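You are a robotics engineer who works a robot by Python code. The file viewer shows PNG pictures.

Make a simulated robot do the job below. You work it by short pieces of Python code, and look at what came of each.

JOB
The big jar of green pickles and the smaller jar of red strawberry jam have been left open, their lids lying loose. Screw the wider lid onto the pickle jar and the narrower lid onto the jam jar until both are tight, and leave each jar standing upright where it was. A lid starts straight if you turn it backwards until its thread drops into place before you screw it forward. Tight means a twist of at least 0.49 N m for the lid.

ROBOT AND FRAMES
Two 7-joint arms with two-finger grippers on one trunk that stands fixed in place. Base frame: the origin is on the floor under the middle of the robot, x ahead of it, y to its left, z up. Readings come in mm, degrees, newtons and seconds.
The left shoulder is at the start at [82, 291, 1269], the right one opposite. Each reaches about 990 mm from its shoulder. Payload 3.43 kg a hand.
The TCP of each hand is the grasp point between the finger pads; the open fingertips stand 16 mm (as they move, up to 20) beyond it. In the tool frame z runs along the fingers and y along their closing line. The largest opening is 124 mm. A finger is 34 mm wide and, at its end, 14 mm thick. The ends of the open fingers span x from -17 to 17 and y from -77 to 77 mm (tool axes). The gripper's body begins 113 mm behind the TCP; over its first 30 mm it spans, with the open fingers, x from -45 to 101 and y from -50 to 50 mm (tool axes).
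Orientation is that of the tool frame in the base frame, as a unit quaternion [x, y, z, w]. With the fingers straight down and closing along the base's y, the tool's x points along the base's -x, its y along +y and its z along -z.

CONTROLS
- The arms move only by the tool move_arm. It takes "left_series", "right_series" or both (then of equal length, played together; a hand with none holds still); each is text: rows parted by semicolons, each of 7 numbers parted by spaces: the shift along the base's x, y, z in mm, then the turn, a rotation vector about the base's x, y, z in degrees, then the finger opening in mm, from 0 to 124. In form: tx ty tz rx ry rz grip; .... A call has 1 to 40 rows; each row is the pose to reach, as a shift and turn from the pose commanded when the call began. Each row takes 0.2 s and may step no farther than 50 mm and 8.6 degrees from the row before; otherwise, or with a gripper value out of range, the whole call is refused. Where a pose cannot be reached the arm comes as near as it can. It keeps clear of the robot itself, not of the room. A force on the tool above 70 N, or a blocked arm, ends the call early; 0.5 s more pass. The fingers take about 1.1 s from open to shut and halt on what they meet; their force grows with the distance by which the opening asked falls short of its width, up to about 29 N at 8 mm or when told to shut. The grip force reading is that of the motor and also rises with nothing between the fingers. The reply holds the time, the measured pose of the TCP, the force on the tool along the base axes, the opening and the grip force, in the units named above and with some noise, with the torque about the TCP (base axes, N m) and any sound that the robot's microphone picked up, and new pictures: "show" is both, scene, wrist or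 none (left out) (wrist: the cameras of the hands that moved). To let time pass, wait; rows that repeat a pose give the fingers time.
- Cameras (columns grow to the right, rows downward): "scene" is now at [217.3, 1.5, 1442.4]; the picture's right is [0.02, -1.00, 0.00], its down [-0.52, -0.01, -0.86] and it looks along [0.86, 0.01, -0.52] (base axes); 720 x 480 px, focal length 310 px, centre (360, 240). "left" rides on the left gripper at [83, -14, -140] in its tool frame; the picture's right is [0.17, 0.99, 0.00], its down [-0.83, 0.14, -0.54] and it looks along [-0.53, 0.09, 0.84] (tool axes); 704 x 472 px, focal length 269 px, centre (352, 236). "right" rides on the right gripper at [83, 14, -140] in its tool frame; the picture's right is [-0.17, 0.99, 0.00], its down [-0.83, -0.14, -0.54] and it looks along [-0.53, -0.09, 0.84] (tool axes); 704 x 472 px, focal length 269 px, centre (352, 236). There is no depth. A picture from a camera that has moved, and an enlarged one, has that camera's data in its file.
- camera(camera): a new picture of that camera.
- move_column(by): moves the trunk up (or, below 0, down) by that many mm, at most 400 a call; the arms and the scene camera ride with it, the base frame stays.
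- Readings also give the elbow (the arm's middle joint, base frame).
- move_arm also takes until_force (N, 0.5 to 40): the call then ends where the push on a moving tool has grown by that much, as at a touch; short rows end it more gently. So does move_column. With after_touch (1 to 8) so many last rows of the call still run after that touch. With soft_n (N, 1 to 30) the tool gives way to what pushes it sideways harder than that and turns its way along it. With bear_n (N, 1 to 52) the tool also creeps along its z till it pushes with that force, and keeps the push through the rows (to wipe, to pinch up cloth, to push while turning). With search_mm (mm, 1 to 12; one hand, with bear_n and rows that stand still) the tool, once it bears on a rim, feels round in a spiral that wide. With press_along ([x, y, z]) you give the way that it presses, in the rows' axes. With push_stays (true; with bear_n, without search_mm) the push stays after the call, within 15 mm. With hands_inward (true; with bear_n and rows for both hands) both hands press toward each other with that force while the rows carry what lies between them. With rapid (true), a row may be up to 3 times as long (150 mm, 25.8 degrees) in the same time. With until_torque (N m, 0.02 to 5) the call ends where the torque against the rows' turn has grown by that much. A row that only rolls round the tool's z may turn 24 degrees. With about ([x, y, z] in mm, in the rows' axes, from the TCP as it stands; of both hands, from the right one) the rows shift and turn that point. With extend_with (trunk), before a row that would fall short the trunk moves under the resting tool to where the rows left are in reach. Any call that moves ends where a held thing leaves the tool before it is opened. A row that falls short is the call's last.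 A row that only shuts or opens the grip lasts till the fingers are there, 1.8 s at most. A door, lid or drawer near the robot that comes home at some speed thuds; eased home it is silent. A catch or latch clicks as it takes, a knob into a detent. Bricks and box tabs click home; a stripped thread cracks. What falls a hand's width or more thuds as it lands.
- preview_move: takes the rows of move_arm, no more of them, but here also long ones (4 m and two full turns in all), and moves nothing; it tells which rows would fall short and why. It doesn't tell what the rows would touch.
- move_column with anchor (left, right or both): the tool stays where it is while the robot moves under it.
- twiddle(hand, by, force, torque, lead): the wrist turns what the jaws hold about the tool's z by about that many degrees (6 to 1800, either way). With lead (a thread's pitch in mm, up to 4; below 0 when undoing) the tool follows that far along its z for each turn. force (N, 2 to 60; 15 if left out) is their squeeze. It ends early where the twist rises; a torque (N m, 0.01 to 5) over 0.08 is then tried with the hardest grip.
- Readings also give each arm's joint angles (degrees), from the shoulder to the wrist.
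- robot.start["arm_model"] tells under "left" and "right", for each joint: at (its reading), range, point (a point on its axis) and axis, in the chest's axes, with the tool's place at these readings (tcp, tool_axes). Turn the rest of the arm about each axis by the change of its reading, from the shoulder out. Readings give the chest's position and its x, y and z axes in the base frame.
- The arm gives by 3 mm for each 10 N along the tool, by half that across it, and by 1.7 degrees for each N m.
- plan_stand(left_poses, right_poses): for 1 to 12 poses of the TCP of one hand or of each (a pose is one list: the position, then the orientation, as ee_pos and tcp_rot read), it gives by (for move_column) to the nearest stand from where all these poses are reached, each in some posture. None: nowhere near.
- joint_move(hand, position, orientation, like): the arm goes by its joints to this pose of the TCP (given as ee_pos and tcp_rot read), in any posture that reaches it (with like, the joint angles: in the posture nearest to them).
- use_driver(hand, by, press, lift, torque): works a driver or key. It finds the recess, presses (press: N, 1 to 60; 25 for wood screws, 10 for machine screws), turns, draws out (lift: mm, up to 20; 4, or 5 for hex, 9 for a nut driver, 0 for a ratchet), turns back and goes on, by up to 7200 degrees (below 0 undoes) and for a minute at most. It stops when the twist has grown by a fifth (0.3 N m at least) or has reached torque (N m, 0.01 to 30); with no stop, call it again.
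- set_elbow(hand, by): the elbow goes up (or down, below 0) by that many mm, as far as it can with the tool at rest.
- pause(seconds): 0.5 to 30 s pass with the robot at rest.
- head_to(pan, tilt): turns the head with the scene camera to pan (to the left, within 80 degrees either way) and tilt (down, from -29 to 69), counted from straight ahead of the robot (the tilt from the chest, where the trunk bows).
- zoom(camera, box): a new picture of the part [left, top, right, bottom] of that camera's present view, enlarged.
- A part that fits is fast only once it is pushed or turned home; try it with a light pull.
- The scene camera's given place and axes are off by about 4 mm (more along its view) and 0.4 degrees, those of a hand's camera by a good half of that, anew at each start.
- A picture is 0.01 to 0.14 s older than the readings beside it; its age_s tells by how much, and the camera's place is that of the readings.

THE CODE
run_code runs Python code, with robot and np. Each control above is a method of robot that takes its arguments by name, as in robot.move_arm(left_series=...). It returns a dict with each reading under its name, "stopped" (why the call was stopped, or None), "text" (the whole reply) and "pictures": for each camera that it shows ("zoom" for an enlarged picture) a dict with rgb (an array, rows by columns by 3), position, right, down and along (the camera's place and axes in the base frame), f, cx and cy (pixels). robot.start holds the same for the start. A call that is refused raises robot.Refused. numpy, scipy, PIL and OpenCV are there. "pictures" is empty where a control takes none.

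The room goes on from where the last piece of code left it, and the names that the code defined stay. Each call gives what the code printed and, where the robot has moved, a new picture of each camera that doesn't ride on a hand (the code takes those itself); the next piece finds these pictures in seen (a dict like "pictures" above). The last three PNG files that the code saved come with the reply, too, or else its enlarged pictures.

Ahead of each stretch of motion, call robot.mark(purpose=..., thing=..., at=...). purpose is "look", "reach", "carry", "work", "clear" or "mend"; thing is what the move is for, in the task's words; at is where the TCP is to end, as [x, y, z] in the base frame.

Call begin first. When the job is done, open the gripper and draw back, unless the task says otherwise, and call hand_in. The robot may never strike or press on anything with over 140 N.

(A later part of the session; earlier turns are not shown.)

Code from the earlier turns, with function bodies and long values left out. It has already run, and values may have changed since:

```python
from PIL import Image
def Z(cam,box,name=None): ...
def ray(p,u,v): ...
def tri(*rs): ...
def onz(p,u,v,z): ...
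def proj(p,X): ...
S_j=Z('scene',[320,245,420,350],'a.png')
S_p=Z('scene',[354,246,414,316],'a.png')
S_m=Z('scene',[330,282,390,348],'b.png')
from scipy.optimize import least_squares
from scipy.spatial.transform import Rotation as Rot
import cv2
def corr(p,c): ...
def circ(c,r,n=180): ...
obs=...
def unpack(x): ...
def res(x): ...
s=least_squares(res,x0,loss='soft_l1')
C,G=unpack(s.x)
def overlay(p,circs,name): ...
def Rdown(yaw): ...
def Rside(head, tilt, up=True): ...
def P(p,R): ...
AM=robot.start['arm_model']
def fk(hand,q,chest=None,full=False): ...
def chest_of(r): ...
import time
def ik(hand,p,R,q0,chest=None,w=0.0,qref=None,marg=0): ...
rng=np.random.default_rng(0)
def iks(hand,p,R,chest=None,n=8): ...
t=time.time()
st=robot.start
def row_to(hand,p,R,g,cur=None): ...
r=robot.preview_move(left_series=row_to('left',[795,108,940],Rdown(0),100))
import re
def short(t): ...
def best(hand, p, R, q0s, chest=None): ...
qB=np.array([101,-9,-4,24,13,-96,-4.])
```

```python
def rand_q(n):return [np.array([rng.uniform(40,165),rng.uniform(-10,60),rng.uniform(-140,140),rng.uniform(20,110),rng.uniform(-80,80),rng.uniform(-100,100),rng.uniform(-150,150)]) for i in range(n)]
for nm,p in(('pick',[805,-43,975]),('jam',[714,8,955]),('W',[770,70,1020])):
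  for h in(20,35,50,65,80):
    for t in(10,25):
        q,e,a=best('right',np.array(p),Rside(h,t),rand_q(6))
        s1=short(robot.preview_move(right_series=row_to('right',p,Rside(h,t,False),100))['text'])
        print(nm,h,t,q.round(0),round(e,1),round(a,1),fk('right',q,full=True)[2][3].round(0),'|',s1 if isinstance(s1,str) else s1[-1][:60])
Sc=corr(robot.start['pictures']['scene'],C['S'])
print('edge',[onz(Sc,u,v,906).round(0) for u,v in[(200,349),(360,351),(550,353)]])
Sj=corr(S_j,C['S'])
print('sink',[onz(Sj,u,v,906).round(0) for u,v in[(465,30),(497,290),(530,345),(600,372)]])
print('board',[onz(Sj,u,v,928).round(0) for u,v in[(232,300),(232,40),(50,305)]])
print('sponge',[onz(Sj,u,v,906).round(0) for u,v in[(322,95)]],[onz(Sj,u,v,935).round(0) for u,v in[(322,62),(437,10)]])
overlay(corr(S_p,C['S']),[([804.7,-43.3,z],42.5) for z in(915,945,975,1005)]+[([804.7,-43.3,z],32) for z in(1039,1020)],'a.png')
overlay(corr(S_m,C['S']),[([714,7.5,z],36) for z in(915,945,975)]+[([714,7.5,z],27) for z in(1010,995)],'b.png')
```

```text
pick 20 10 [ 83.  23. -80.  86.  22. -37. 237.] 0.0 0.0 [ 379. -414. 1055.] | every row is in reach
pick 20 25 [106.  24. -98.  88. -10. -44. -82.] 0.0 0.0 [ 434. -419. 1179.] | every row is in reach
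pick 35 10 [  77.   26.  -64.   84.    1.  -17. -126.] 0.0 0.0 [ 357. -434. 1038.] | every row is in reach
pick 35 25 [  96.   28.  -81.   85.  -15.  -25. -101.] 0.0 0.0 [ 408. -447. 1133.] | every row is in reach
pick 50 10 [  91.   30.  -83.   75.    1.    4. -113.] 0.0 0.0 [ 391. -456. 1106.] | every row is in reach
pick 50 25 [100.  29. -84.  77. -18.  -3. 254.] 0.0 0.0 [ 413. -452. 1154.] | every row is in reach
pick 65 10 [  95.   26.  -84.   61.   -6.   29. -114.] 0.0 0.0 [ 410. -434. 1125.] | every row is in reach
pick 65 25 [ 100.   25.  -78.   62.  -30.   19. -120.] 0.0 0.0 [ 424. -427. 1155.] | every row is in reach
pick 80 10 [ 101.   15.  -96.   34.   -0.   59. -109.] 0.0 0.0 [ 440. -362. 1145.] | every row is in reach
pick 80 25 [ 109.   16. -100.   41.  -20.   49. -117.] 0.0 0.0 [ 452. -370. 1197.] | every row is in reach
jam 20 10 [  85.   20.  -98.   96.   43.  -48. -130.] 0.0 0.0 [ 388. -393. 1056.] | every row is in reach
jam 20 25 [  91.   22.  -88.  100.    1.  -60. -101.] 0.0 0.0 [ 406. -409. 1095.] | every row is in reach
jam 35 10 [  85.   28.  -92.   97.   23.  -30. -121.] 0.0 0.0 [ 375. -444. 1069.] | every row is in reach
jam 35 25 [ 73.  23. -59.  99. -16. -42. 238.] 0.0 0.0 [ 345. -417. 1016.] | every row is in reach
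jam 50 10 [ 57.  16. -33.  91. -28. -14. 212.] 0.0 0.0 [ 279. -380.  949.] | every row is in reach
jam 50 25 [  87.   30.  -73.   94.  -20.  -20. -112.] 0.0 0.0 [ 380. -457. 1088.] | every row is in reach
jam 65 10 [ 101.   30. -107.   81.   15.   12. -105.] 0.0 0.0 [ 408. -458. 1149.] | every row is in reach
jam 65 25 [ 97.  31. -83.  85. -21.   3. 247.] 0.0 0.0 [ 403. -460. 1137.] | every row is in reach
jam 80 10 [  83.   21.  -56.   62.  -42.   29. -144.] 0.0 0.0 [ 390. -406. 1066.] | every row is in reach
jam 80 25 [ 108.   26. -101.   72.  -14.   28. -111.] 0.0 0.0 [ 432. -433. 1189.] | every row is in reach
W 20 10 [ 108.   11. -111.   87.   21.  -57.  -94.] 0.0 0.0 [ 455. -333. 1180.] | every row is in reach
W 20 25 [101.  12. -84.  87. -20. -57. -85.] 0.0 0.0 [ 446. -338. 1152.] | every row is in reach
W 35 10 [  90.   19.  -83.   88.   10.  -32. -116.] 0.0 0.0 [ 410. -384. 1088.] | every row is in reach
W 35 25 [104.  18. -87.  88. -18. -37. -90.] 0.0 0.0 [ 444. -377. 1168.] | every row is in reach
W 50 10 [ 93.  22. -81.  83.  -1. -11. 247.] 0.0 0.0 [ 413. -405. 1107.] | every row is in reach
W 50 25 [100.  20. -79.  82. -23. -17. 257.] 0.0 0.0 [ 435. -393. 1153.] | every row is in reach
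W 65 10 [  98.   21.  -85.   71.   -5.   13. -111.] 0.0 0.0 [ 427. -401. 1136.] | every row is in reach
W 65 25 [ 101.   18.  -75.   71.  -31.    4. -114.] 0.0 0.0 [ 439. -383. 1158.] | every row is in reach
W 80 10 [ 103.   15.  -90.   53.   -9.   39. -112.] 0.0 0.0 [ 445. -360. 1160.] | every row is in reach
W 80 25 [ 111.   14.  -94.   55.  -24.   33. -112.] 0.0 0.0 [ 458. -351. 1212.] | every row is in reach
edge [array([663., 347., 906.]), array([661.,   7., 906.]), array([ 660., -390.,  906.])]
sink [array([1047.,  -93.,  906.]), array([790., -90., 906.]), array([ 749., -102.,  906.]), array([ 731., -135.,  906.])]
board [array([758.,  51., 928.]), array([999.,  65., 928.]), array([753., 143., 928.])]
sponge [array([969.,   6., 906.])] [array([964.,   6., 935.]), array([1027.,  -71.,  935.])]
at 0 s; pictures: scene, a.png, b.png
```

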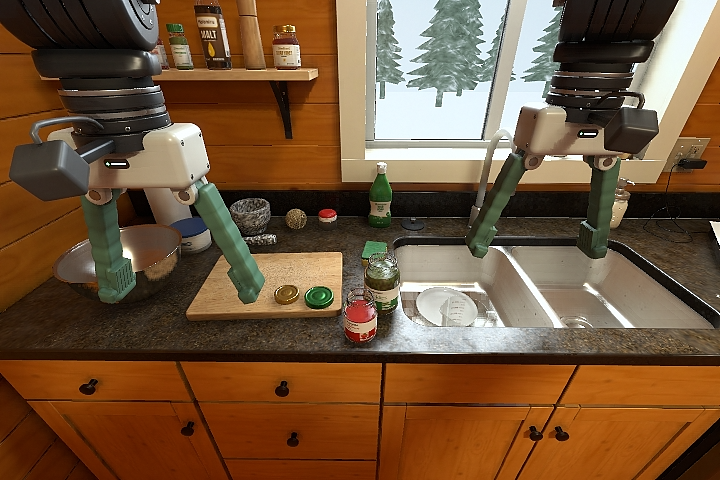

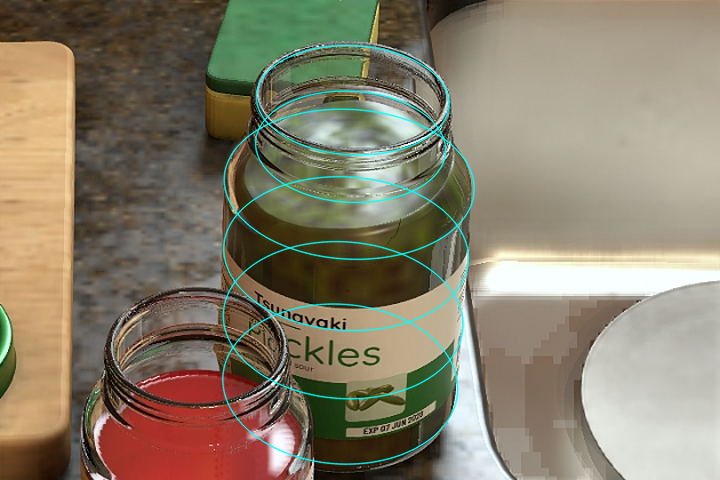

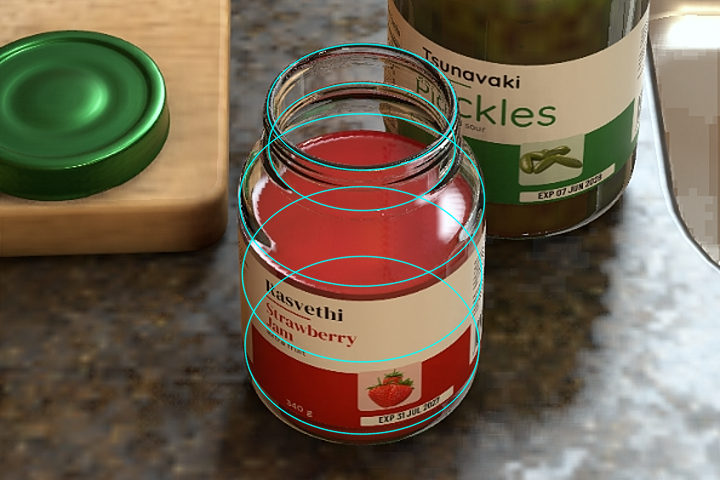

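```python
G1=Z('scene',[430,80,700,270],'a.png')
G2=Z('scene',[0,100,300,310],'b.png')
G3=Z('scene',[450,150,630,270],'c.png')
for h in(80,85,90,95):
  for t in (5,15,25):
    q,e,a=best('right',np.array([805,-48,980]),Rside(h,t),rand_q(6))
    q2,e2,a2=best('right',np.array([780,60,1040]),Rside(h,t),rand_q(6))
    print(h,t,q.round(0),round(e,1),round(a,1),q2.round(0),round(e2,1),[ (lambda s:s if isinstance(s,str) else s[0]+s[1]+s[-1][:30])(short(robot.preview_move(right_series=row_to('right',[805,-48,980],Rside(h,t,u),100))['text'])) for u in(True,False)])
```

```text
80 5 [  98.   14.  -91.   29.   -0.   63. -111.] 0.0 0.0 [ 103.   15.  -92.   50.    0.   44. -106.] 0.0 ['s at the shoulder)116.0another posture of the arm rea', 'every row is in reach']
80 15 [ 103.   16.  -90.   36.  -21.   55. -124.] 0.0 0.0 [ 109.   16.  -96.   54.   -8.   39. -106.] 0.0 ['s at the shoulder)107.0another posture of the arm rea', 'every row is in reach']
80 25 [ 110.   17. -102.   42.  -17.   50. -113.] 0.0 0.0 [ 118.   14. -109.   55.   -7.   37.  -97.] 0.0 ['s at the shoulder)161.0another posture of the arm rea', 'every row is in reach']
85 5 [ 98.  -5.  87.  10.  -0. -88.  70.] 4.2 1.1 [ 104.   11.  -95.   40.    3.   54. -104.] 0.0 ['s at the shoulder)136.0the last pose is in reach with', 'e arm is stretched5.0the last pose is in reach with']
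85 15 [ 104.   10. -103.   22.   -0.   69. -106.] 0.0 0.0 [107.  11. -87.  42. -26.  48. 238.] 0.0 ['s at the shoulder)127.0another posture of the arm rea', 'every row is in reach']
85 25 [ 111.   12. -111.   32.   -6.   61. -106.] 0.0 0.0 [111.   7. -83.  37. -44.  42. 228.] 0.0 ['s at the shoulder)121.0another posture of the arm rea', 'every row is in reach']
90 5 [  99.    5.  -95.   10.   -0.   79. -110.] 13.5 3.6 [ 104.    3.  -95.   24.   -0.   68. -106.] 0.0 ['s at the shoulder)151.0the last pose is in reach with', 'e arm is stretched17.0the last pose is in reach with']
90 15 [101.  -5.  76.  10.  -0. -88.  74.] 7.2 1.9 [ 110.    6. -104.   33.   -1.   60. -102.] 0.0 ['s at the shoulder)142.0the last pose is in reach with', 'e arm is stretched10.0the last pose is in reach with']
90 25 [103.  -6.  65.  10.  -0. -87.  78.] 2.2 0.6 [ 116.    6. -110.   37.  -10.   57. -103.] 0.0 ['s at the shoulder)134.0the last pose is in reach with', 'e arm is stretched3.0the last pose is in reach with']
95 5 [ 99.  -5.  84.  10.  -0. -92.  70.] 22.8 6.1 [ 104.   -4.  -96.   10.   -0.   78. -106.] 6.8 ['s at the shoulder)164.0the last pose is in reach with', 'e arm is stretched28.0the last pose is in reach with']
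95 15 [ 104.    4. -106.   10.   -0.   80. -107.] 16.4 4.4 [105. -14.  74.  10.  -0. -87.  79.] 2.1 ['s at the shoulder)154.0the last pose is in reach with', 'e arm is stretched22.0the last pose is in reach with']
95 25 [103.  -6.  64.  10.  -0. -89.  76.] 11.0 2.9 [ 113.   -2. -115.   19.   -0.   71.  263.] 0.0 ['s at the shoulder)145.0the last pose is in reach with', 'e arm is stretched16.0the last pose is in reach with']
at 0 s; pictures: scene, a.png, b.png, c.png
```

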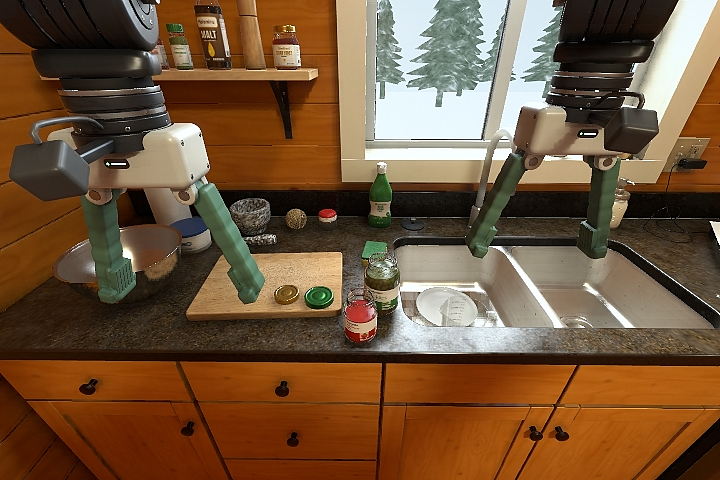

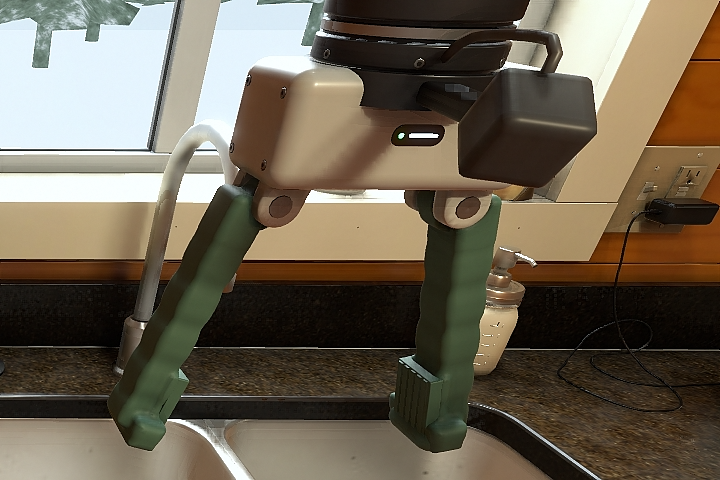

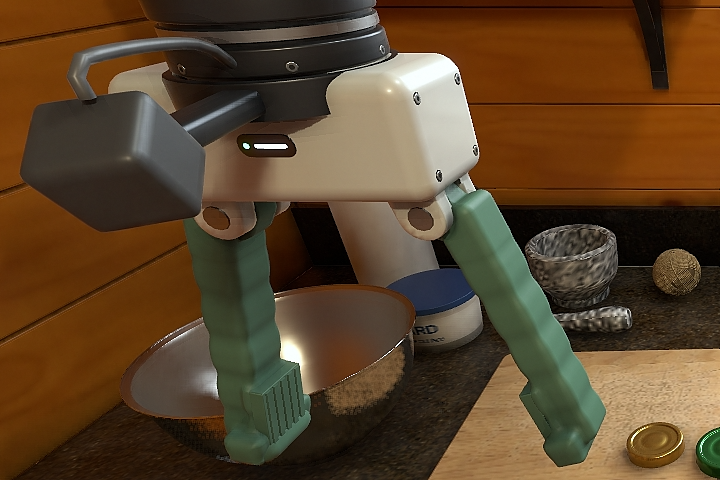

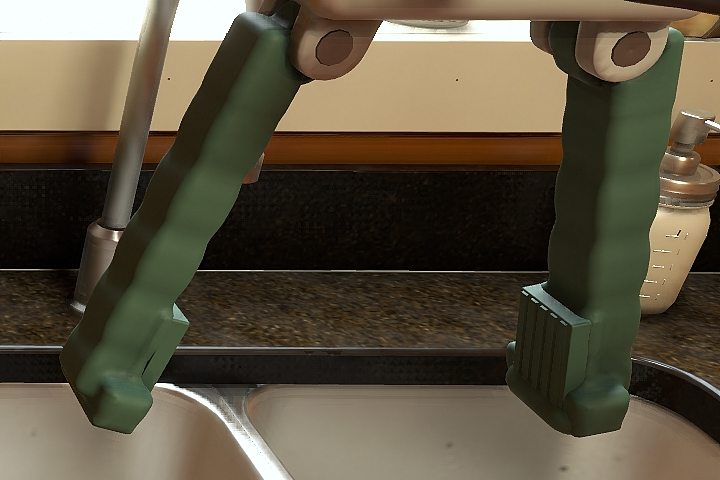

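```python
qs=np.array(st['left_joint angles'])
qT,e,a=best('left',np.array([793,108,1030]),Rdown(-120),[qB+[0,0,0,0,0,0,-100]]);print(qT,e,a)
for s_ in np.linspace(0,1,11):
    p,T,pts,ax=fk('left',qs+(qT-qs)*s_,full=True);print(round(s_,1),p.round(0),T[:,2].round(2),pts[3].round(0),pts[5].round(0))
for x in(795,800,805,810):print(x,best('left',np.array([x,108,948]),Rdown(-120),[qT]))
for x in(805,815,820):print(x,best('left',np.array([x,189,948]),Rdown(-120),[qT]))
print('shelf',onz(Sc,318,70,1270), 'faucet',[onz(Sc,475,235,906).round(0)])
for W in([780,70,1100],[770,70,1100],[760,60,1100],[770,90,1100],[750,50,1100],[750,50,1030],[740,40,1030],[730,50,1030]):
    print(W,best('left',np.array(W),Rdown(0),[qB])[0].round(0),short(robot.preview_move(left_series=row_to('left',W,Rdown(0),100))['text'])[-1])
```

```text
[ 111.2   -12.28    2.61   17.47  -24.56 -100.43  -84.  ] 0.0010535521500618491 0.0004606660448466815
0.0 [ 476.  189. 1236.] [-0. -0. -1.] [ 318.  433. 1538.] [ 476.  189. 1481.]
0.1 [ 554.   88. 1282.] [ 0.26 -0.21 -0.94] [ 346.  408. 1523.] [ 491.  141. 1513.]
0.2 [ 615.   -5. 1356.] [ 0.45 -0.44 -0.77] [ 373.  383. 1504.] [ 504.  104. 1545.]
0.3 [ 666.  -67. 1445.] [ 0.59 -0.61 -0.53] [ 396.  358. 1481.] [ 522.   82. 1575.]
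0.4 [ 721.  -83. 1528.] [ 0.71 -0.64 -0.28] [ 416.  335. 1455.] [ 547.   75. 1598.]
0.5 [ 787.  -53. 1576.] [ 0.83 -0.55 -0.13] [ 433.  312. 1425.] [ 584.   81. 1606.]
0.6 [ 858.    7. 1563.] [ 0.92 -0.36 -0.13] [ 447.  290. 1393.] [ 632.   96. 1594.]
0.7 [ 915.   71. 1479.] [ 0.94 -0.17 -0.31] [ 456.  269. 1358.] [ 686.  113. 1554.]
0.8 [ 933.  116. 1338.] [ 0.8  -0.03 -0.6 ] [ 461.  249. 1322.] [ 738.  124. 1486.]
0.9 [ 893.  128. 1174.] [ 0.47  0.02 -0.88] [ 462.  229. 1285.] [ 777.  124. 1390.]
1.0 [ 793.  108. 1030.] [ 0. -0. -1.] [ 458.  210. 1247.] [ 793.  108. 1275.]
795 (array([104.75, -13.11,  -2.92,  17.43,  -7.99, -93.26, -98.61]), np.float64(0.005987329705891486), np.float64(0.0016306896447484942))
800 (array([ 108.31,  -13.97,   -2.7 ,   10.17,   -0.1 ,  -89.16, -105.68]), np.float64(1.2069092546540408), np.float64(0.3206916997202786))
805 (array([ 108.41,  -13.89,   -2.66,   10.02,   -0.06,  -88.5 , -105.81]), np.float64(3.4736997257506985), np.float64(0.9219148107496943))
810 (array([ 108.44,  -13.8 ,   -2.63,    9.98,   -0.06,  -87.89, -105.91]), np.float64(5.746647846117129), np.float64(1.5232194440002225))
805 (array([102.75,  -6.01,   0.25,  22.1 , -19.25, -95.94, -95.15]), np.float64(0.0003138084670434514), np.float64(0.0001498296234342073))
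815 (array([ 108.5 ,   -7.72,   -1.48,   10.27,   -0.06,  -89.31, -112.08]), np.float64(0.8323277553387127), np.float64(0.22120392259907018))
820 (array([ 108.63,   -7.67,   -1.45,   10.03,   -0.05,  -88.59, -112.15]), np.float64(3.1472252704255155), np.float64(0.835416172085956))
shelf [5034.57  627.51 1270.  ] faucet [array([1155., -386.,  906.])]
[780, 70, 1100] [ 118.  -16.    5.   14.  -23. -104.   38.] no clear posture reaches the last pose from here; it does with the tool turned by [0.0, -15.0, 0.0] degrees about the base axes
[770, 70, 1100] [ 119.  -15.    9.   13.  -38. -105.   52.] another posture of the arm reaches the last pose
[760, 60, 1100] [ 119.  -15.   12.   11.  -46. -106.   60.] another posture of the arm reaches the last pose
[770, 90, 1100] [ 119.  -13.   11.   12.  -45. -106.   57.] another posture of the arm reaches the last pose
[750, 50, 1100] [ 120.  -16.   13.   10.  -52. -107.   67.] another posture of the arm reaches the last pose
[750, 50, 1030] [ 113.  -15.    8.   14.  -56. -102.   70.] another posture of the arm reaches the last pose
[740, 40, 1030] [ 113.  -16.   10.   12.  -61. -103.   76.] the last pose is in reach with the trunk moved by -50.0 mm
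[730, 50, 1030] [ 114.  -15.   13.   10.  -72. -105.   85.] another posture of the arm reaches the last pose
at 0 s; pictures: scene
```

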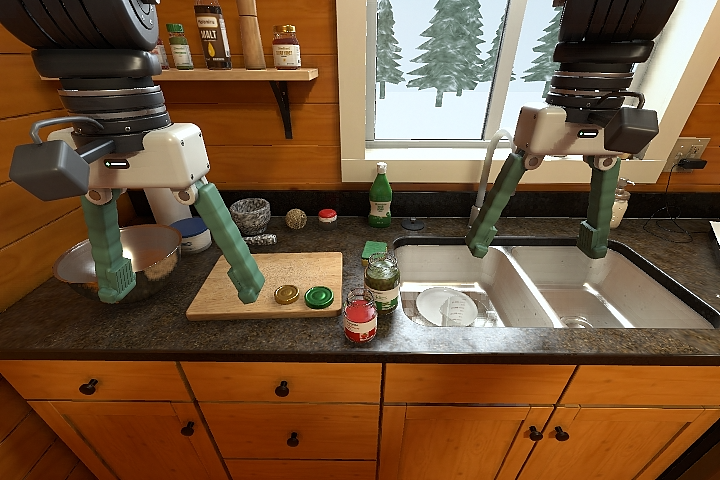

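```python
def show(r):
    for k in('stopped','time_s'):print(k,r.get(k),end='; ')
    print()
    for h in('left','right'):
        if h+'_ee_pos' in r:
            R=Rot.from_quat(r[h+'_tcp_rot']).as_matrix()
            print(h,r[h+'_ee_pos'],'z',R[:,2].round(3),'x',R[:,0].round(3),'F',r[h+'_force'],'T',r[h+'_ft_torque'],'w',r[h+'_gripper_width'],'g',r[h+'_grasp_force'],'q',r[h+'_joint angles'])
    ex={k:v for k,v in r.items() if not k.startswith(('left_','right_')) and k not in('stopped','text','time_s','pictures','chest axes','head pan, tilt')}
    print(ex)
np.set_printoptions(precision=3,suppress=True)
tgt=[785,112,1105]
qT,e,a=best('left',np.array(tgt),Rdown(-110),[qT]);print(qT,e,a)
robot.mark(purpose='reach',thing='wider lid',at=tgt)
try:
    cur=robot.joint_move(hand='left',position=tgt,orientation=[float(v) for v in Rdown(-110).as_quat()],like=[float(v) for v in qT])
    print(cur['text'])
    L1=robot.camera(camera='left')['pictures']['left'];Image.fromarray(L1['rgb']).save('a.png')
except robot.Refused as ex: print('refused',ex)
```

```text
[ 119.069  -11.687    8.419   13.271  -33.5   -105.489  -65.823] 0.0021941425145152508 0.0003678927389189468
time_s: 9.2
left_ee_pos: [785.0, 110.7, 1105.2]
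left_tcp_rot: [0.82, 0.573, 0.0, 0.003]
left_force: [0.0, 0.8, 1.5]
left_ft_torque: [-0.02, 0.04, 0.03]
left_gripper_width: 123.9
left_grasp_force: 0.0
left_joint angles: [118.9, -11.7, 9.1, 13.8, -34.9, -105.9, -64.6]
left_elbow: [457.9, 218.6, 1296.2]
right_ee_pos: [551.0, -212.8, 1244.6]
right_tcp_rot: [0.001, 1.0, 0.001, 0.0]
right_force: [0.3, 0.2, 0.0]
right_ft_torque: [0.01, -0.02, 0.0]
right_gripper_width: 124.1
right_grasp_force: 0.1
right_joint angles: [169.7, 21.0, -118.2, 91.1, -83.8, 45.8, 150.7]
right_elbow: [330.2, -403.7, 1541.2]
trunk travel left (down, up): [-425.0, 166.0]
chest position: [63.6, 0.3, 1277.5]
chest axes: [[0.8716, 0.0, -0.4903], [0.0, 1.0, 0.0], [0.4903, 0.0, 0.8716]]
head pan, tilt: [1.0, 31.1]
at 9 s; pictures: scene, a.png
```

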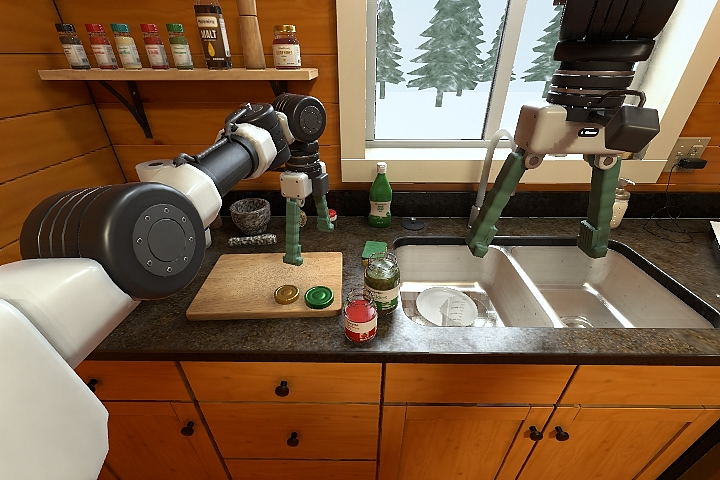

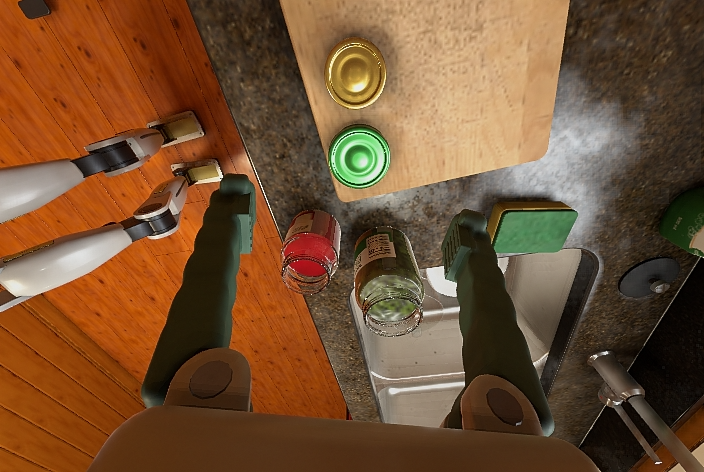

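```python
L1g=Z('left',[305,118,413,196],'a.png')
L1y=Z('left',[302,33,410,113],'b.png')
L1j=Z('left',[255,200,455,345],'c.png')
print({k:v for k,v in L1.items() if k!='rgb'})
```

```text
{'position': array([ 800.2,  195.3, 1244.7]), 'right': array([ 0.983, -0.181,  0.004]), 'down': array([-0.154, -0.826,  0.542]), 'along': array([-0.095, -0.534, -0.84 ]), 'f': 269.4, 'cx': 352.0, 'cy': 236.0, 'age_s': 0.047}
at 9 s; pictures: a.png, b.png, c.png
```

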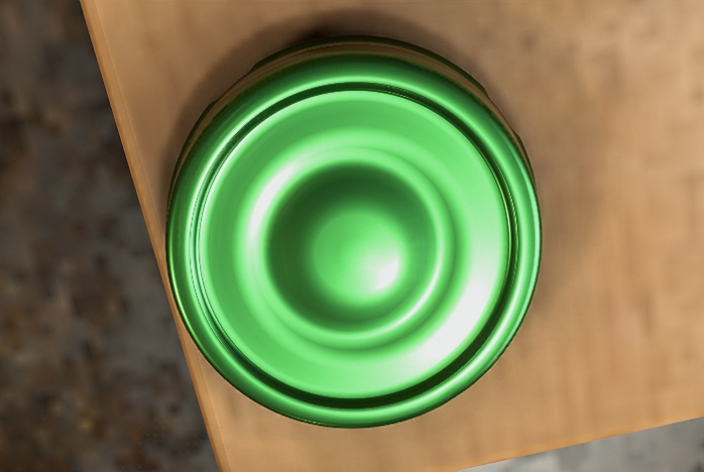

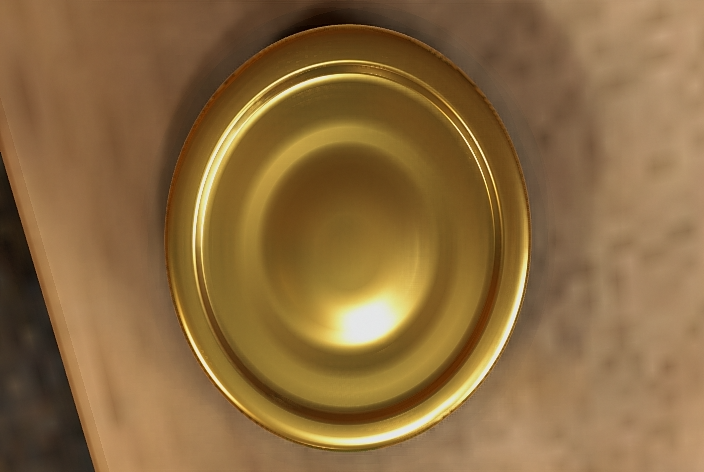

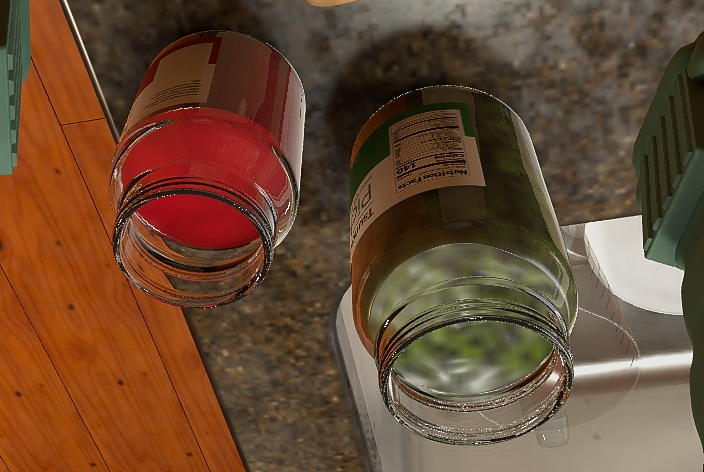

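```python
def corr(p,c):
    B=np.stack([p['right'],p['down'],p['along']],1)
    U,_,Vt=np.linalg.svd(B);B=U@Vt
    B2=B@Rot.from_rotvec(np.radians(c[3:6])).as_matrix()
    q=dict(p);q['position']=np.array(p['position'])+B@c[:3]
    q['right'],q['down'],q['along']=B2.T
    return q
L1p=Z('left',[345,270,455,345],'a.png');L1m=Z('left',[265,240,355,300],'b.png')
obs2=obs+[
('L',L1g,'g',[(166,245),(542,240),(354,428),(220,375),(490,370),(280,414),(430,411),(180,315),(528,312)]),
('L',L1g,'gb',[(350,35),(280,49),(425,50)]),
('L',L1y,'y',[(165,245),(532,240),(350,451),(350,24),(220,88),(480,90),(215,382),(482,385)]),
('L',L1j,'mb',[(222,31),(180,39),(270,46),(298,76)]),
('L',L1j,'pb',[(450,85),(400,95),(500,100),(365,125)]),
('L',L1j,'p',[(380,382),(573,378),(475,444),(420,431),(530,431),(475,313),(420,327),(530,325)]),
('L',L1j,'m',[(114,245),(272,250),(195,308),(145,293),(245,294),(190,189),(145,200),(240,202)]),
]
obs_all=obs2
def res(x):
    C,G=unpack(x);r=[]
    for cid,p,n,pts in obs_all:
        q=corr(p,C[cid]);c,rr=G[n]
        for u,v in pts: r.append((np.linalg.norm(onz(q,u,v,c[2])[:2]-c[:2])-rr)/0.7)
    r+=list(x[0:3]/[3,3,5])+list(x[3:6]/.3)+list(x[6:9]/[1.5,1.5,2.5])+list(x[9:12]/.2)+list(x[12:15]/[1.5,1.5,2.5])+list(x[15:18]/.2)
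    return np.array(r)
x0=s.x.copy();x0[:18]=0
s=least_squares(res,x0,loss='soft_l1');C,G=unpack(s.x)
print(C)
for k,v in G.items():print(k,np.array(v[0]),round(v[1],1))
print(np.sqrt(np.diag(np.linalg.inv(s.jac.T@s.jac)))[18:],np.std(s.fun))
overlay(corr(L1p,C['L']),G.values(),'a.png');overlay(corr(L1j,C['L']),G.values(),'b.png');overlay(corr(L1g,C['L']),G.values(),'c.png')
```

```text
{'S': array([ 1.155, -0.936,  5.178,  0.294,  0.261,  0.123]), 'L': array([-1.094, -0.944, -0.407, -0.025, -0.252,  0.024]), 'R': array([ 0.202,  0.369, -0.317,  0.013, -0.096, -0.182])}
g [790.676 105.257 946.987] 34.6
y [800.635 185.225 946.987] 29.4
gb [790.676 105.257 934.079] 34.6
yb [800.635 185.225 934.079] 29.4
m [ 710.965    5.411 1014.464] 27.2
mb [710.965   5.411 915.035] 34.7
p [ 800.677  -44.603 1043.642] 32.9
pb [800.677 -44.603 915.035] 40.4
[0.909 0.675 0.224 0.997 0.867 0.197 2.559 2.595 0.608 0.632 2.12  0.232
 0.586 0.926 0.844 2.107 0.252 0.601 2.737] 0.7038205014143507
at 9 s; pictures: a.png, b.png, c.png
```

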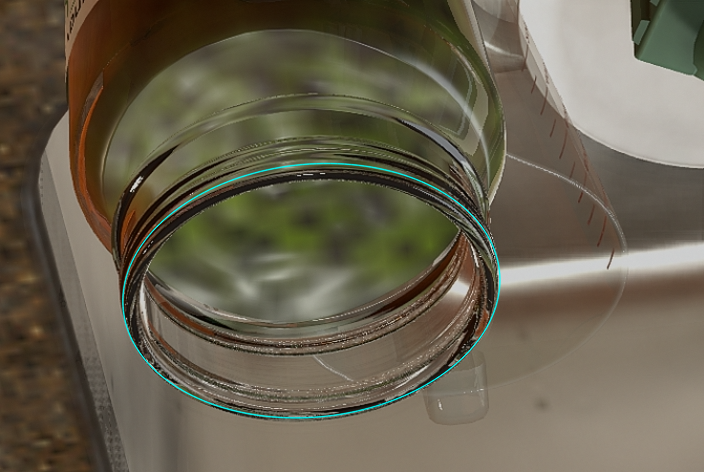

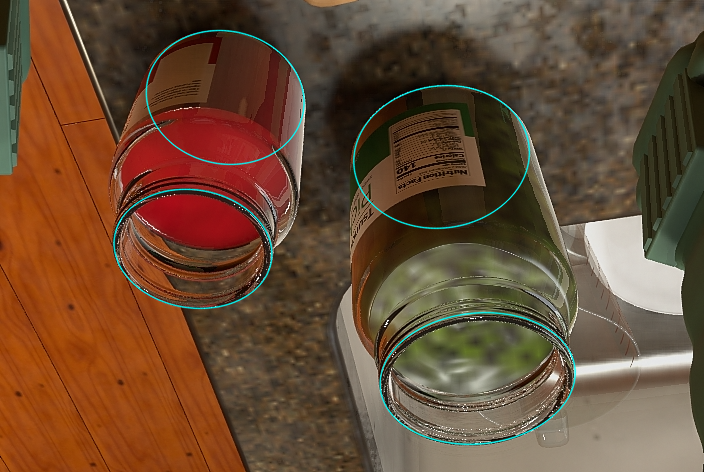

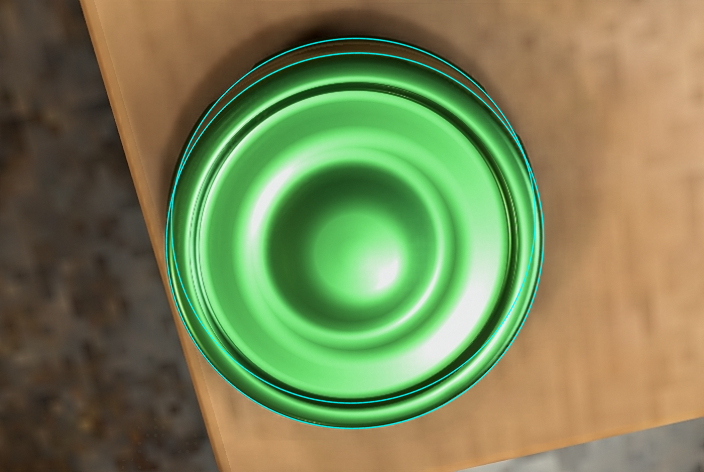

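```python
from scipy.spatial.transform import Slerp
CMD={'left':[np.array(tgt,float),Rdown(-110),124.],'right':[np.array(st['right_ee_pos']),Rot.from_quat(st['right_tcp_rot']),124.]}
def fmt(hand,poses):
    p0,R0,_=CMD[hand]
    return '; '.join(' '.join('%.2f'%v for v in np.r_[np.array(p)-p0,np.degrees((R*R0.inv()).as_rotvec()),g]) for p,R,g in poses)
def ease(n):
    t=np.arange(1,n+1)/n;return 0.35*t+0.65*(3*t**2-2*t**3)
def line(hand,p,R=None,g=None,n=None,start=None,step=35,e=True):
    p0,R0,g0=start or CMD[hand];R=R0 if R is None else R;g=g0 if g is None else g;p=np.array(p,float)
    rv=(R*R0.inv()).as_rotvec()
    n=n or max(1,int(np.ceil(1.35*max(np.linalg.norm(p-p0)/step,np.degrees(np.linalg.norm(rv))/8.3))))
    return [(p0+(p-p0)*t,Rot.from_rotvec(rv*t)*R0,g0+(g-g0)*t) for t in (ease(n) if e else np.arange(1,n+1)/n)]
def prev(left=None,right=None):
    kw={}
    if left:kw['left_series']=fmt('left',left)
    if right:kw['right_series']=fmt('right',right)
    return robot.preview_move(**kw)['text']
def go(left=None,right=None,quiet=False,**kw):
    global cur
    if left:kw['left_series']=fmt('left',left)
    if right:kw['right_series']=fmt('right',right)
    cur=robot.move_arm(**kw)
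    for h,ps in(('left',left),('right',right)):
        if ps:
            CMD[h]=[np.array(ps[-1][0],float),ps[-1][1],ps[-1][2]]
            if cur['stopped'] or 'bear_n' in kw:
                CMD[h][0]=np.array(cur[h+'_ee_pos']);CMD[h][1]=Rot.from_quat(cur[h+'_tcp_rot'])
    if not quiet:show(cur)
    return cur
path=line('left',[790.7,105.3,977],Rdown(-110),90)
t1=prev(left=path+line('left',[790.7,105.3,953],start=path[-1]));print(t1)
if 'every row' in t1:
    robot.mark(purpose='reach',thing='wider lid',at=[790.7,105.3,955])
    go(left=path)
    L2=robot.camera(camera='left')['pictures']['left'];Image.fromarray(L2['rgb']).save('a.png')
```

```text
every row is in reach
stopped None; time_s 10.8; 
left [790.5, 105.8, 976.8] z [-0.006 -0.002 -1.   ] x [ 0.345  0.938 -0.004] F [0.4, -0.1, 0.3] T [-0.01, 0.0, -0.02] w 90.5 g 0.1 q [107.9, -11.9, 0.3, 16.0, -26.1, -95.5, -72.5]
right [551.1, -212.9, 1244.4] z [ 0.     0.002 -1.   ] x [-1.     0.002  0.   ] F [0.0, 0.2, 0.4] T [-0.02, -0.04, -0.01] w 124.1 g 0.1 q [169.8, 21.0, -118.3, 91.0, -83.9, 45.9, 150.6]
{"left joints allow a turn about the tool's z of": [100.0, -100.0], 'trunk travel left (down, up)': [-425.0, 166.0], 'chest position': [64.6, 0.3, 1276.9]}
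at 11 s; pictures: scene, a.png
```

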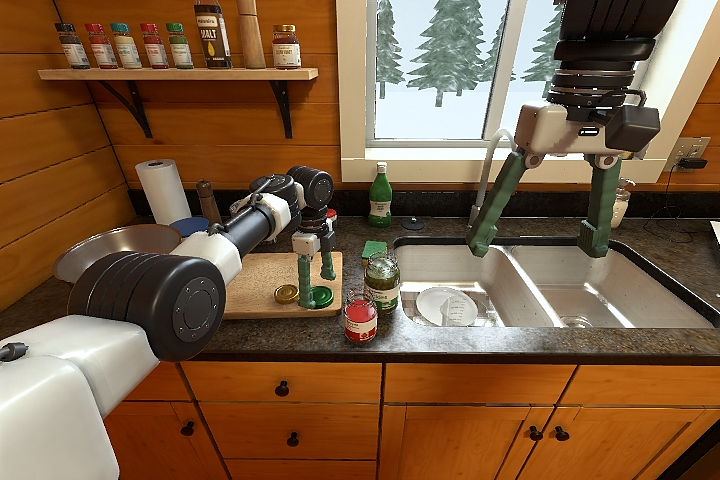

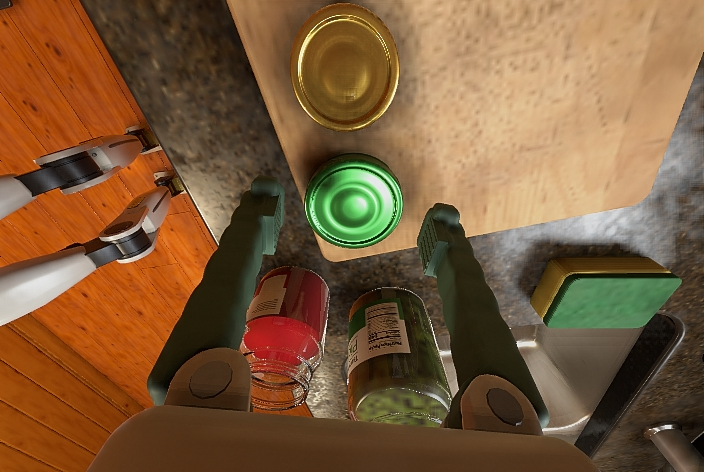

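```python
L2g=Z('left',[274,148,434,255],'a.png');L2y=Z('left',[245,0,445,134],'b.png');L2f=Z('left',[230,140,480,305],'c.png')
```

```text
at 11 s; pictures: a.png, b.png, c.png
```

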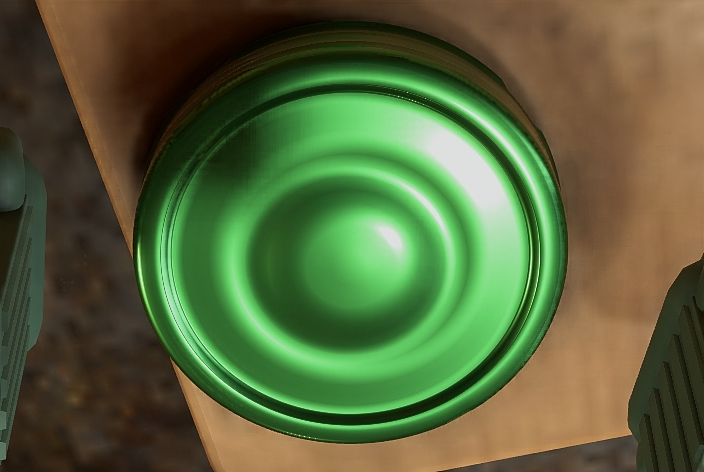

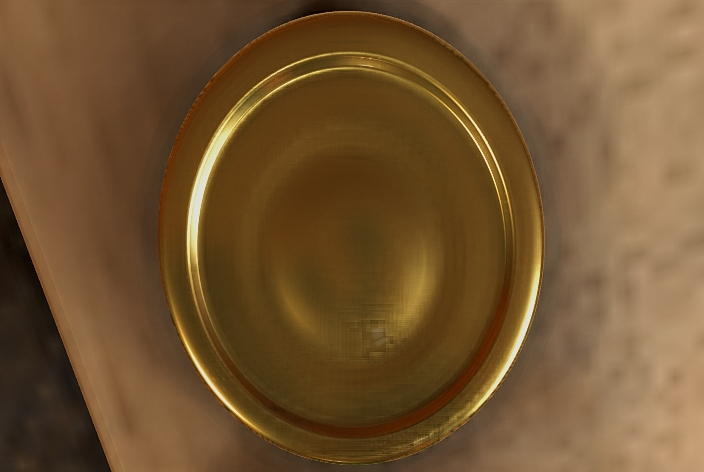

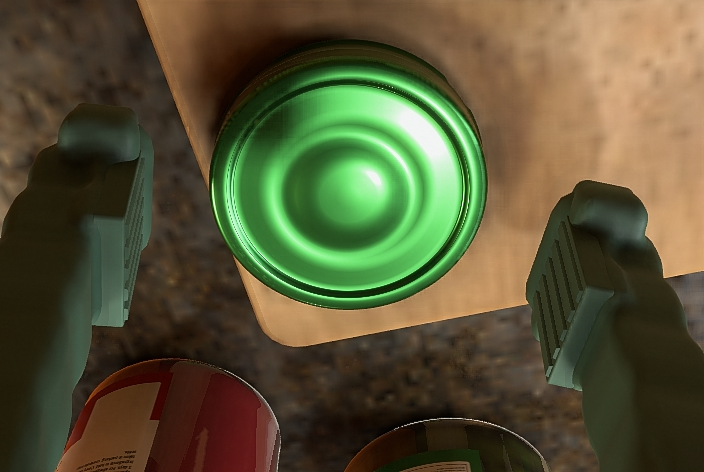

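```python
obs_all=obs2+[
('L',L2g,'g',[(133,255),(568,250),(350,443),(200,392),(500,389),(270,431),(440,428),(150,325),(552,322)]),
('L',L2g,'gb',[(350,20),(270,36),(430,33)]),
('L',L2y,'y',[(159,240),(545,235),(350,464),(350,11),(215,82),(490,86),(210,390),(492,390)]),
('L',L2f,'mb',[(175,358),(120,371),(240,378)]),
('L',L2f,'pb',[(450,418),(390,430),(510,434)]),
]
s=least_squares(res,s.x,loss='soft_l1');C,G=unpack(s.x)
print(C)
for k,v in G.items():print(k,np.array(v[0]),round(v[1],1))
print(np.sqrt(np.diag(np.linalg.inv(s.jac.T@s.jac)))[18:],np.std(s.fun))
def tool_pts(r,hand,P_):
    return np.array(r[hand+'_ee_pos'])+Rot.from_quat(r[hand+'_tcp_rot']).apply(P_)
def draw(p,lines,name,circs=()):
    im=np.ascontiguousarray(p['rgb'].copy())
    for L in list(lines)+[circ(c,r) for c,r in circs]:
        cv2.polylines(im,[np.round(proj(p,L)*16).astype(np.int32)],True,(0,255,255),1,cv2.LINE_AA,4)
    Image.fromarray(im).save(name)
w=cur['left_gripper_width']/2
draw(corr(L2f,C['L']),[tool_pts(cur,'left',[[17,sg*w,19],[-17,sg*w,19],[-17,sg*(w+14),19],[17,sg*(w+14),19]]) for sg in(1,-1)]+[tool_pts(cur,'left',[[11,sg*w,15],[-11,sg*w,15],[-11,sg*w,-15],[11,sg*w,-15]]) for sg in(1,-1)],'a.png',[G['g'],G['gb']])
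```

```text
{'S': array([ 1.353, -1.219,  4.816,  0.245,  0.276,  0.099]), 'L': array([ 1.246, -0.612, -0.046,  0.068, -0.527, -0.118]), 'R': array([-0.108,  0.467, -0.342,  0.02 , -0.145, -0.204])}
g [791.097 105.066 946.01 ] 34.7
y [801.038 185.004 946.01 ] 29.4
gb [791.097 105.066 933.018] 34.7
yb [801.038 185.004 933.018] 29.4
m [ 711.339    4.945 1013.73 ] 27.2
mb [711.339   4.945 913.791] 34.7
p [ 801.32   -45.065 1042.845] 32.9
pb [801.32  -45.065 913.791] 40.5
[0.789 0.68  0.184 0.933 0.774 0.163 1.845 1.87  0.551 0.571 1.699 0.224
 0.529 0.763 0.783 1.741 0.233 0.554 1.952] 0.770752386786225
at 11 s; pictures: a.png
```

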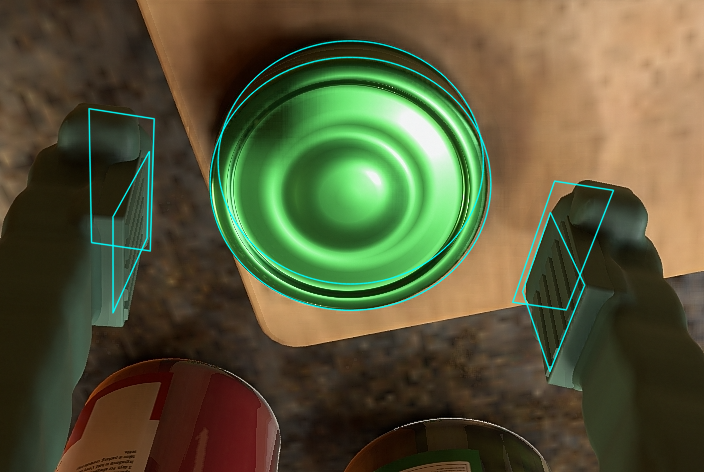

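```python
robot.mark(purpose='reach',thing='wider lid',at=[791,105,953])
path=line('left',[791.2,104.7,958],g=84,n=2,e=False);path+=line('left',[791.2,104.7,952.5],start=path[-1],n=3,e=False)
go(left=path,until_force=3)
print(cur['text'][:300])
L3=Z('left',[230,160,480,325],'a.png');S3=Z('scene',[280,265,360,325],'b.png')
```

```text
stopped stopped in row 5 (left hand): the force on the tool changed by as much as was asked; the commanded pose now lies on the row's line, as far along as the tool got; time_s 12.8; 
left [792.0, 106.1, 956.0] z [-0.004 -0.001 -1.   ] x [ 0.345  0.938 -0.002] F [-0.3, 0.6, 0.3] T [0.01, 0.01, -0.02] w 83.3 g 0.0 q [106.3, -12.2, -1.5, 15.6, -20.6, -93.1, -77.3]
right [551.1, -213.0, 1244.2] z [ 0.     0.002 -1.   ] x [-1.     0.002  0.   ] F [-0.5, -0.3, 0.1] T [0.02, -0.02, -0.01] w 124.1 g 0.1 q [169.6, 21.0, -118.2, 91.1, -83.8, 45.8, 150.7]
{"left joints allow a turn about the tool's z of": [100.0, -90.0], 'trunk travel left (down, up)': [-425.0, 166.0], 'chest position': [64.3, 0.7, 1278.0], 'stopped in row 5 (left hand)': "the force on the tool changed by as much as was asked; the commanded pose now lies on the row's line, as far along as the tool got"}
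time_s: 12.8
left_ee_pos: [792.0, 106.1, 956.0]
left_tcp_rot: [0.82, 0.572, -0.002, -0.001]
left_force: [-0.3, 0.6, 0.3]
left_ft_torque: [0.01, 0.01, -0.02]
left_gripper_width: 83.3
left_grasp_force: 0.0
left_joint angles: [106.3, -12.2, -1.5, 15.6, -20.6, -93.1, -77.3]
left_elbow: [455.0, 209.6, 12
at 13 s; pictures: scene, a.png, b.png
```

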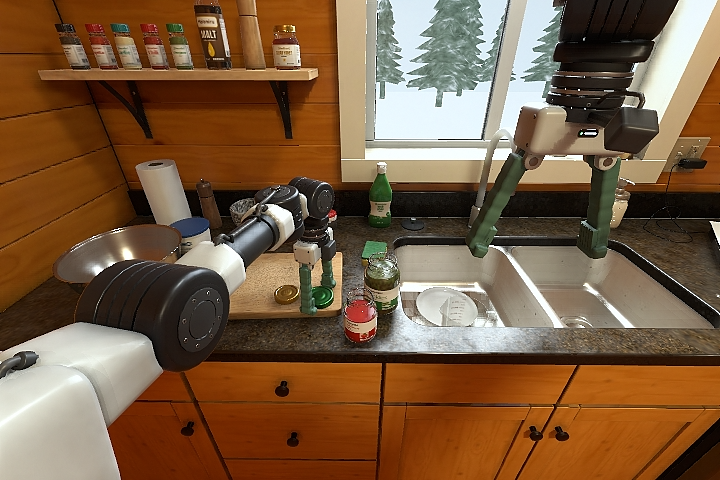

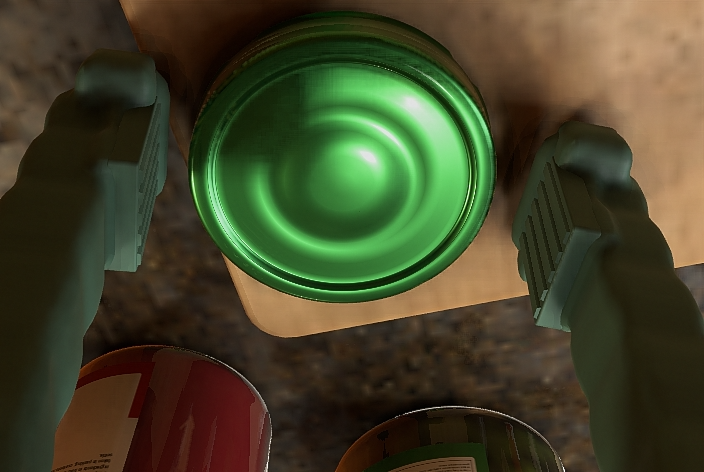

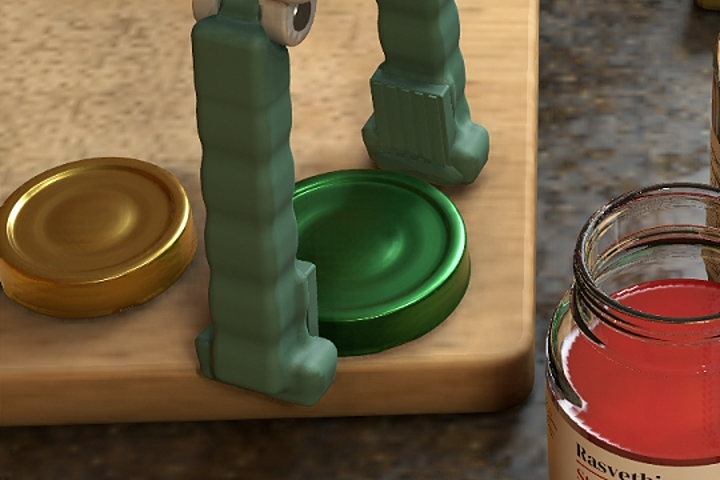

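```python
ZT_PICK=cur['left_ee_pos'][2]
obs_all=obs_all+[
('L',L3,'g',[(188,175),(496,170),(342,302),(235,266),(450,262),(285,293),(400,292),(200,222),(485,216)]),
('L',L3,'gb',[(345,10),(285,22),(405,22)])]
def res2(x): return np.r_[res(x),(x[25]-935.3)/0.7]
s=least_squares(res2,s.x,loss='soft_l1');C,G=unpack(s.x)
print(C)
for k,v in G.items():print(k,np.array(v[0]),round(v[1],1))
def in_tool(r,hand,X):return Rot.from_quat(r[hand+'_tcp_rot']).inv().apply(np.array(X)-np.array(r[hand+'_ee_pos']))
print(in_tool(cur,'left',G['g'][0]))
w=cur['left_gripper_width']/2
draw(corr(L3,C['L']),[tool_pts(cur,'left',[[17,sg*w,19],[-17,sg*w,19],[-17,sg*(w+14),19],[17,sg*(w+14),19]]) for sg in(1,-1)]+[tool_pts(cur,'left',[[11,sg*w,15],[-11,sg*w,15],[-11,sg*w,-15],[11,sg*w,-15]]) for sg in(1,-1)],'a.png',[G['g'],G['gb']])
```

```text
{'S': array([ 1.522, -2.053,  3.92 ,  0.294,  0.253,  0.067]), 'L': array([ 0.775,  0.719, -1.521,  0.116, -0.48 , -0.11 ]), 'R': array([-0.071,  0.991, -1.326, -0.025, -0.116, -0.222])}
g [790.94  105.137 947.806] 34.7
y [800.78  184.966 947.806] 29.4
gb [790.94  105.137 934.886] 34.7
yb [800.78  184.966 934.886] 29.4
m [ 711.142    4.932 1015.544] 27.2
mb [711.142   4.932 915.82 ] 34.8
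p [ 801.068  -44.96  1044.757] 32.8
pb [801.068 -44.96  915.82 ] 40.5
[-1.252 -0.63   8.199]
at 13 s; pictures: a.png
```

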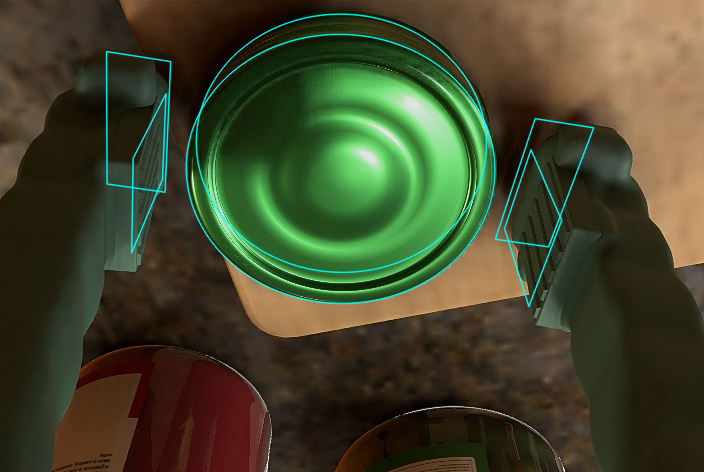

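```python
# commanded pose lies on the row's line
CMD['left']=[np.array([791.2,104.7,955.8]),Rdown(-110),84.]
robot.mark(purpose='reach',thing='wider lid',at=[791,104,956])
p=np.array([790.8,103.7,956.2])
go(left=[(p,Rdown(-110),80),(p,Rdown(-110),0)])
L4=Z('left',[230,160,480,325],'a.png')
WL=np.array([772,88,1112.])
up=line('left',[788,103,1000],n=2)
pa=line('left',WL,Rdown(-190),start=up[-1])
print(prev(left=up+pa))
for W in([772,88,1085],[780,90,1085],[765,85,1085]):
    print(best('left',np.array(W),Rdown(-190),[qT])[0].round(0))
```

```text
stopped None; time_s 13.9; 
left [790.6, 104.0, 956.5] z [-0.002 -0.001 -1.   ] x [ 0.345  0.938 -0.002] F [0.3, 0.2, 0.9] T [-0.02, 0.02, 0.01] w 70.8 g 28.8 q [105.8, -12.3, -1.5, 16.6, -21.8, -93.6, -76.2]
right [551.2, -212.9, 1244.2] z [ 0.     0.002 -1.   ] x [-1.     0.002  0.   ] F [-0.5, 1.2, 0.3] T [-0.05, -0.01, -0.01] w 124.1 g 0.1 q [169.6, 21.0, -118.2, 91.1, -83.8, 45.8, 150.7]
{"left joints allow a turn about the tool's z of": [100.0, -80.0], 'trunk travel left (down, up)': [-425.0, 166.0], 'chest position': [64.4, 0.7, 1278.0]}
every row is in reach
[ 118.  -13.   10.   13.  -44. -105. -134.]
[ 117.  -13.    8.   14.  -35. -104. -143.]
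[ 118.  -13.   12.   12.  -50. -106. -128.]
at 14 s; pictures: scene, a.png
```

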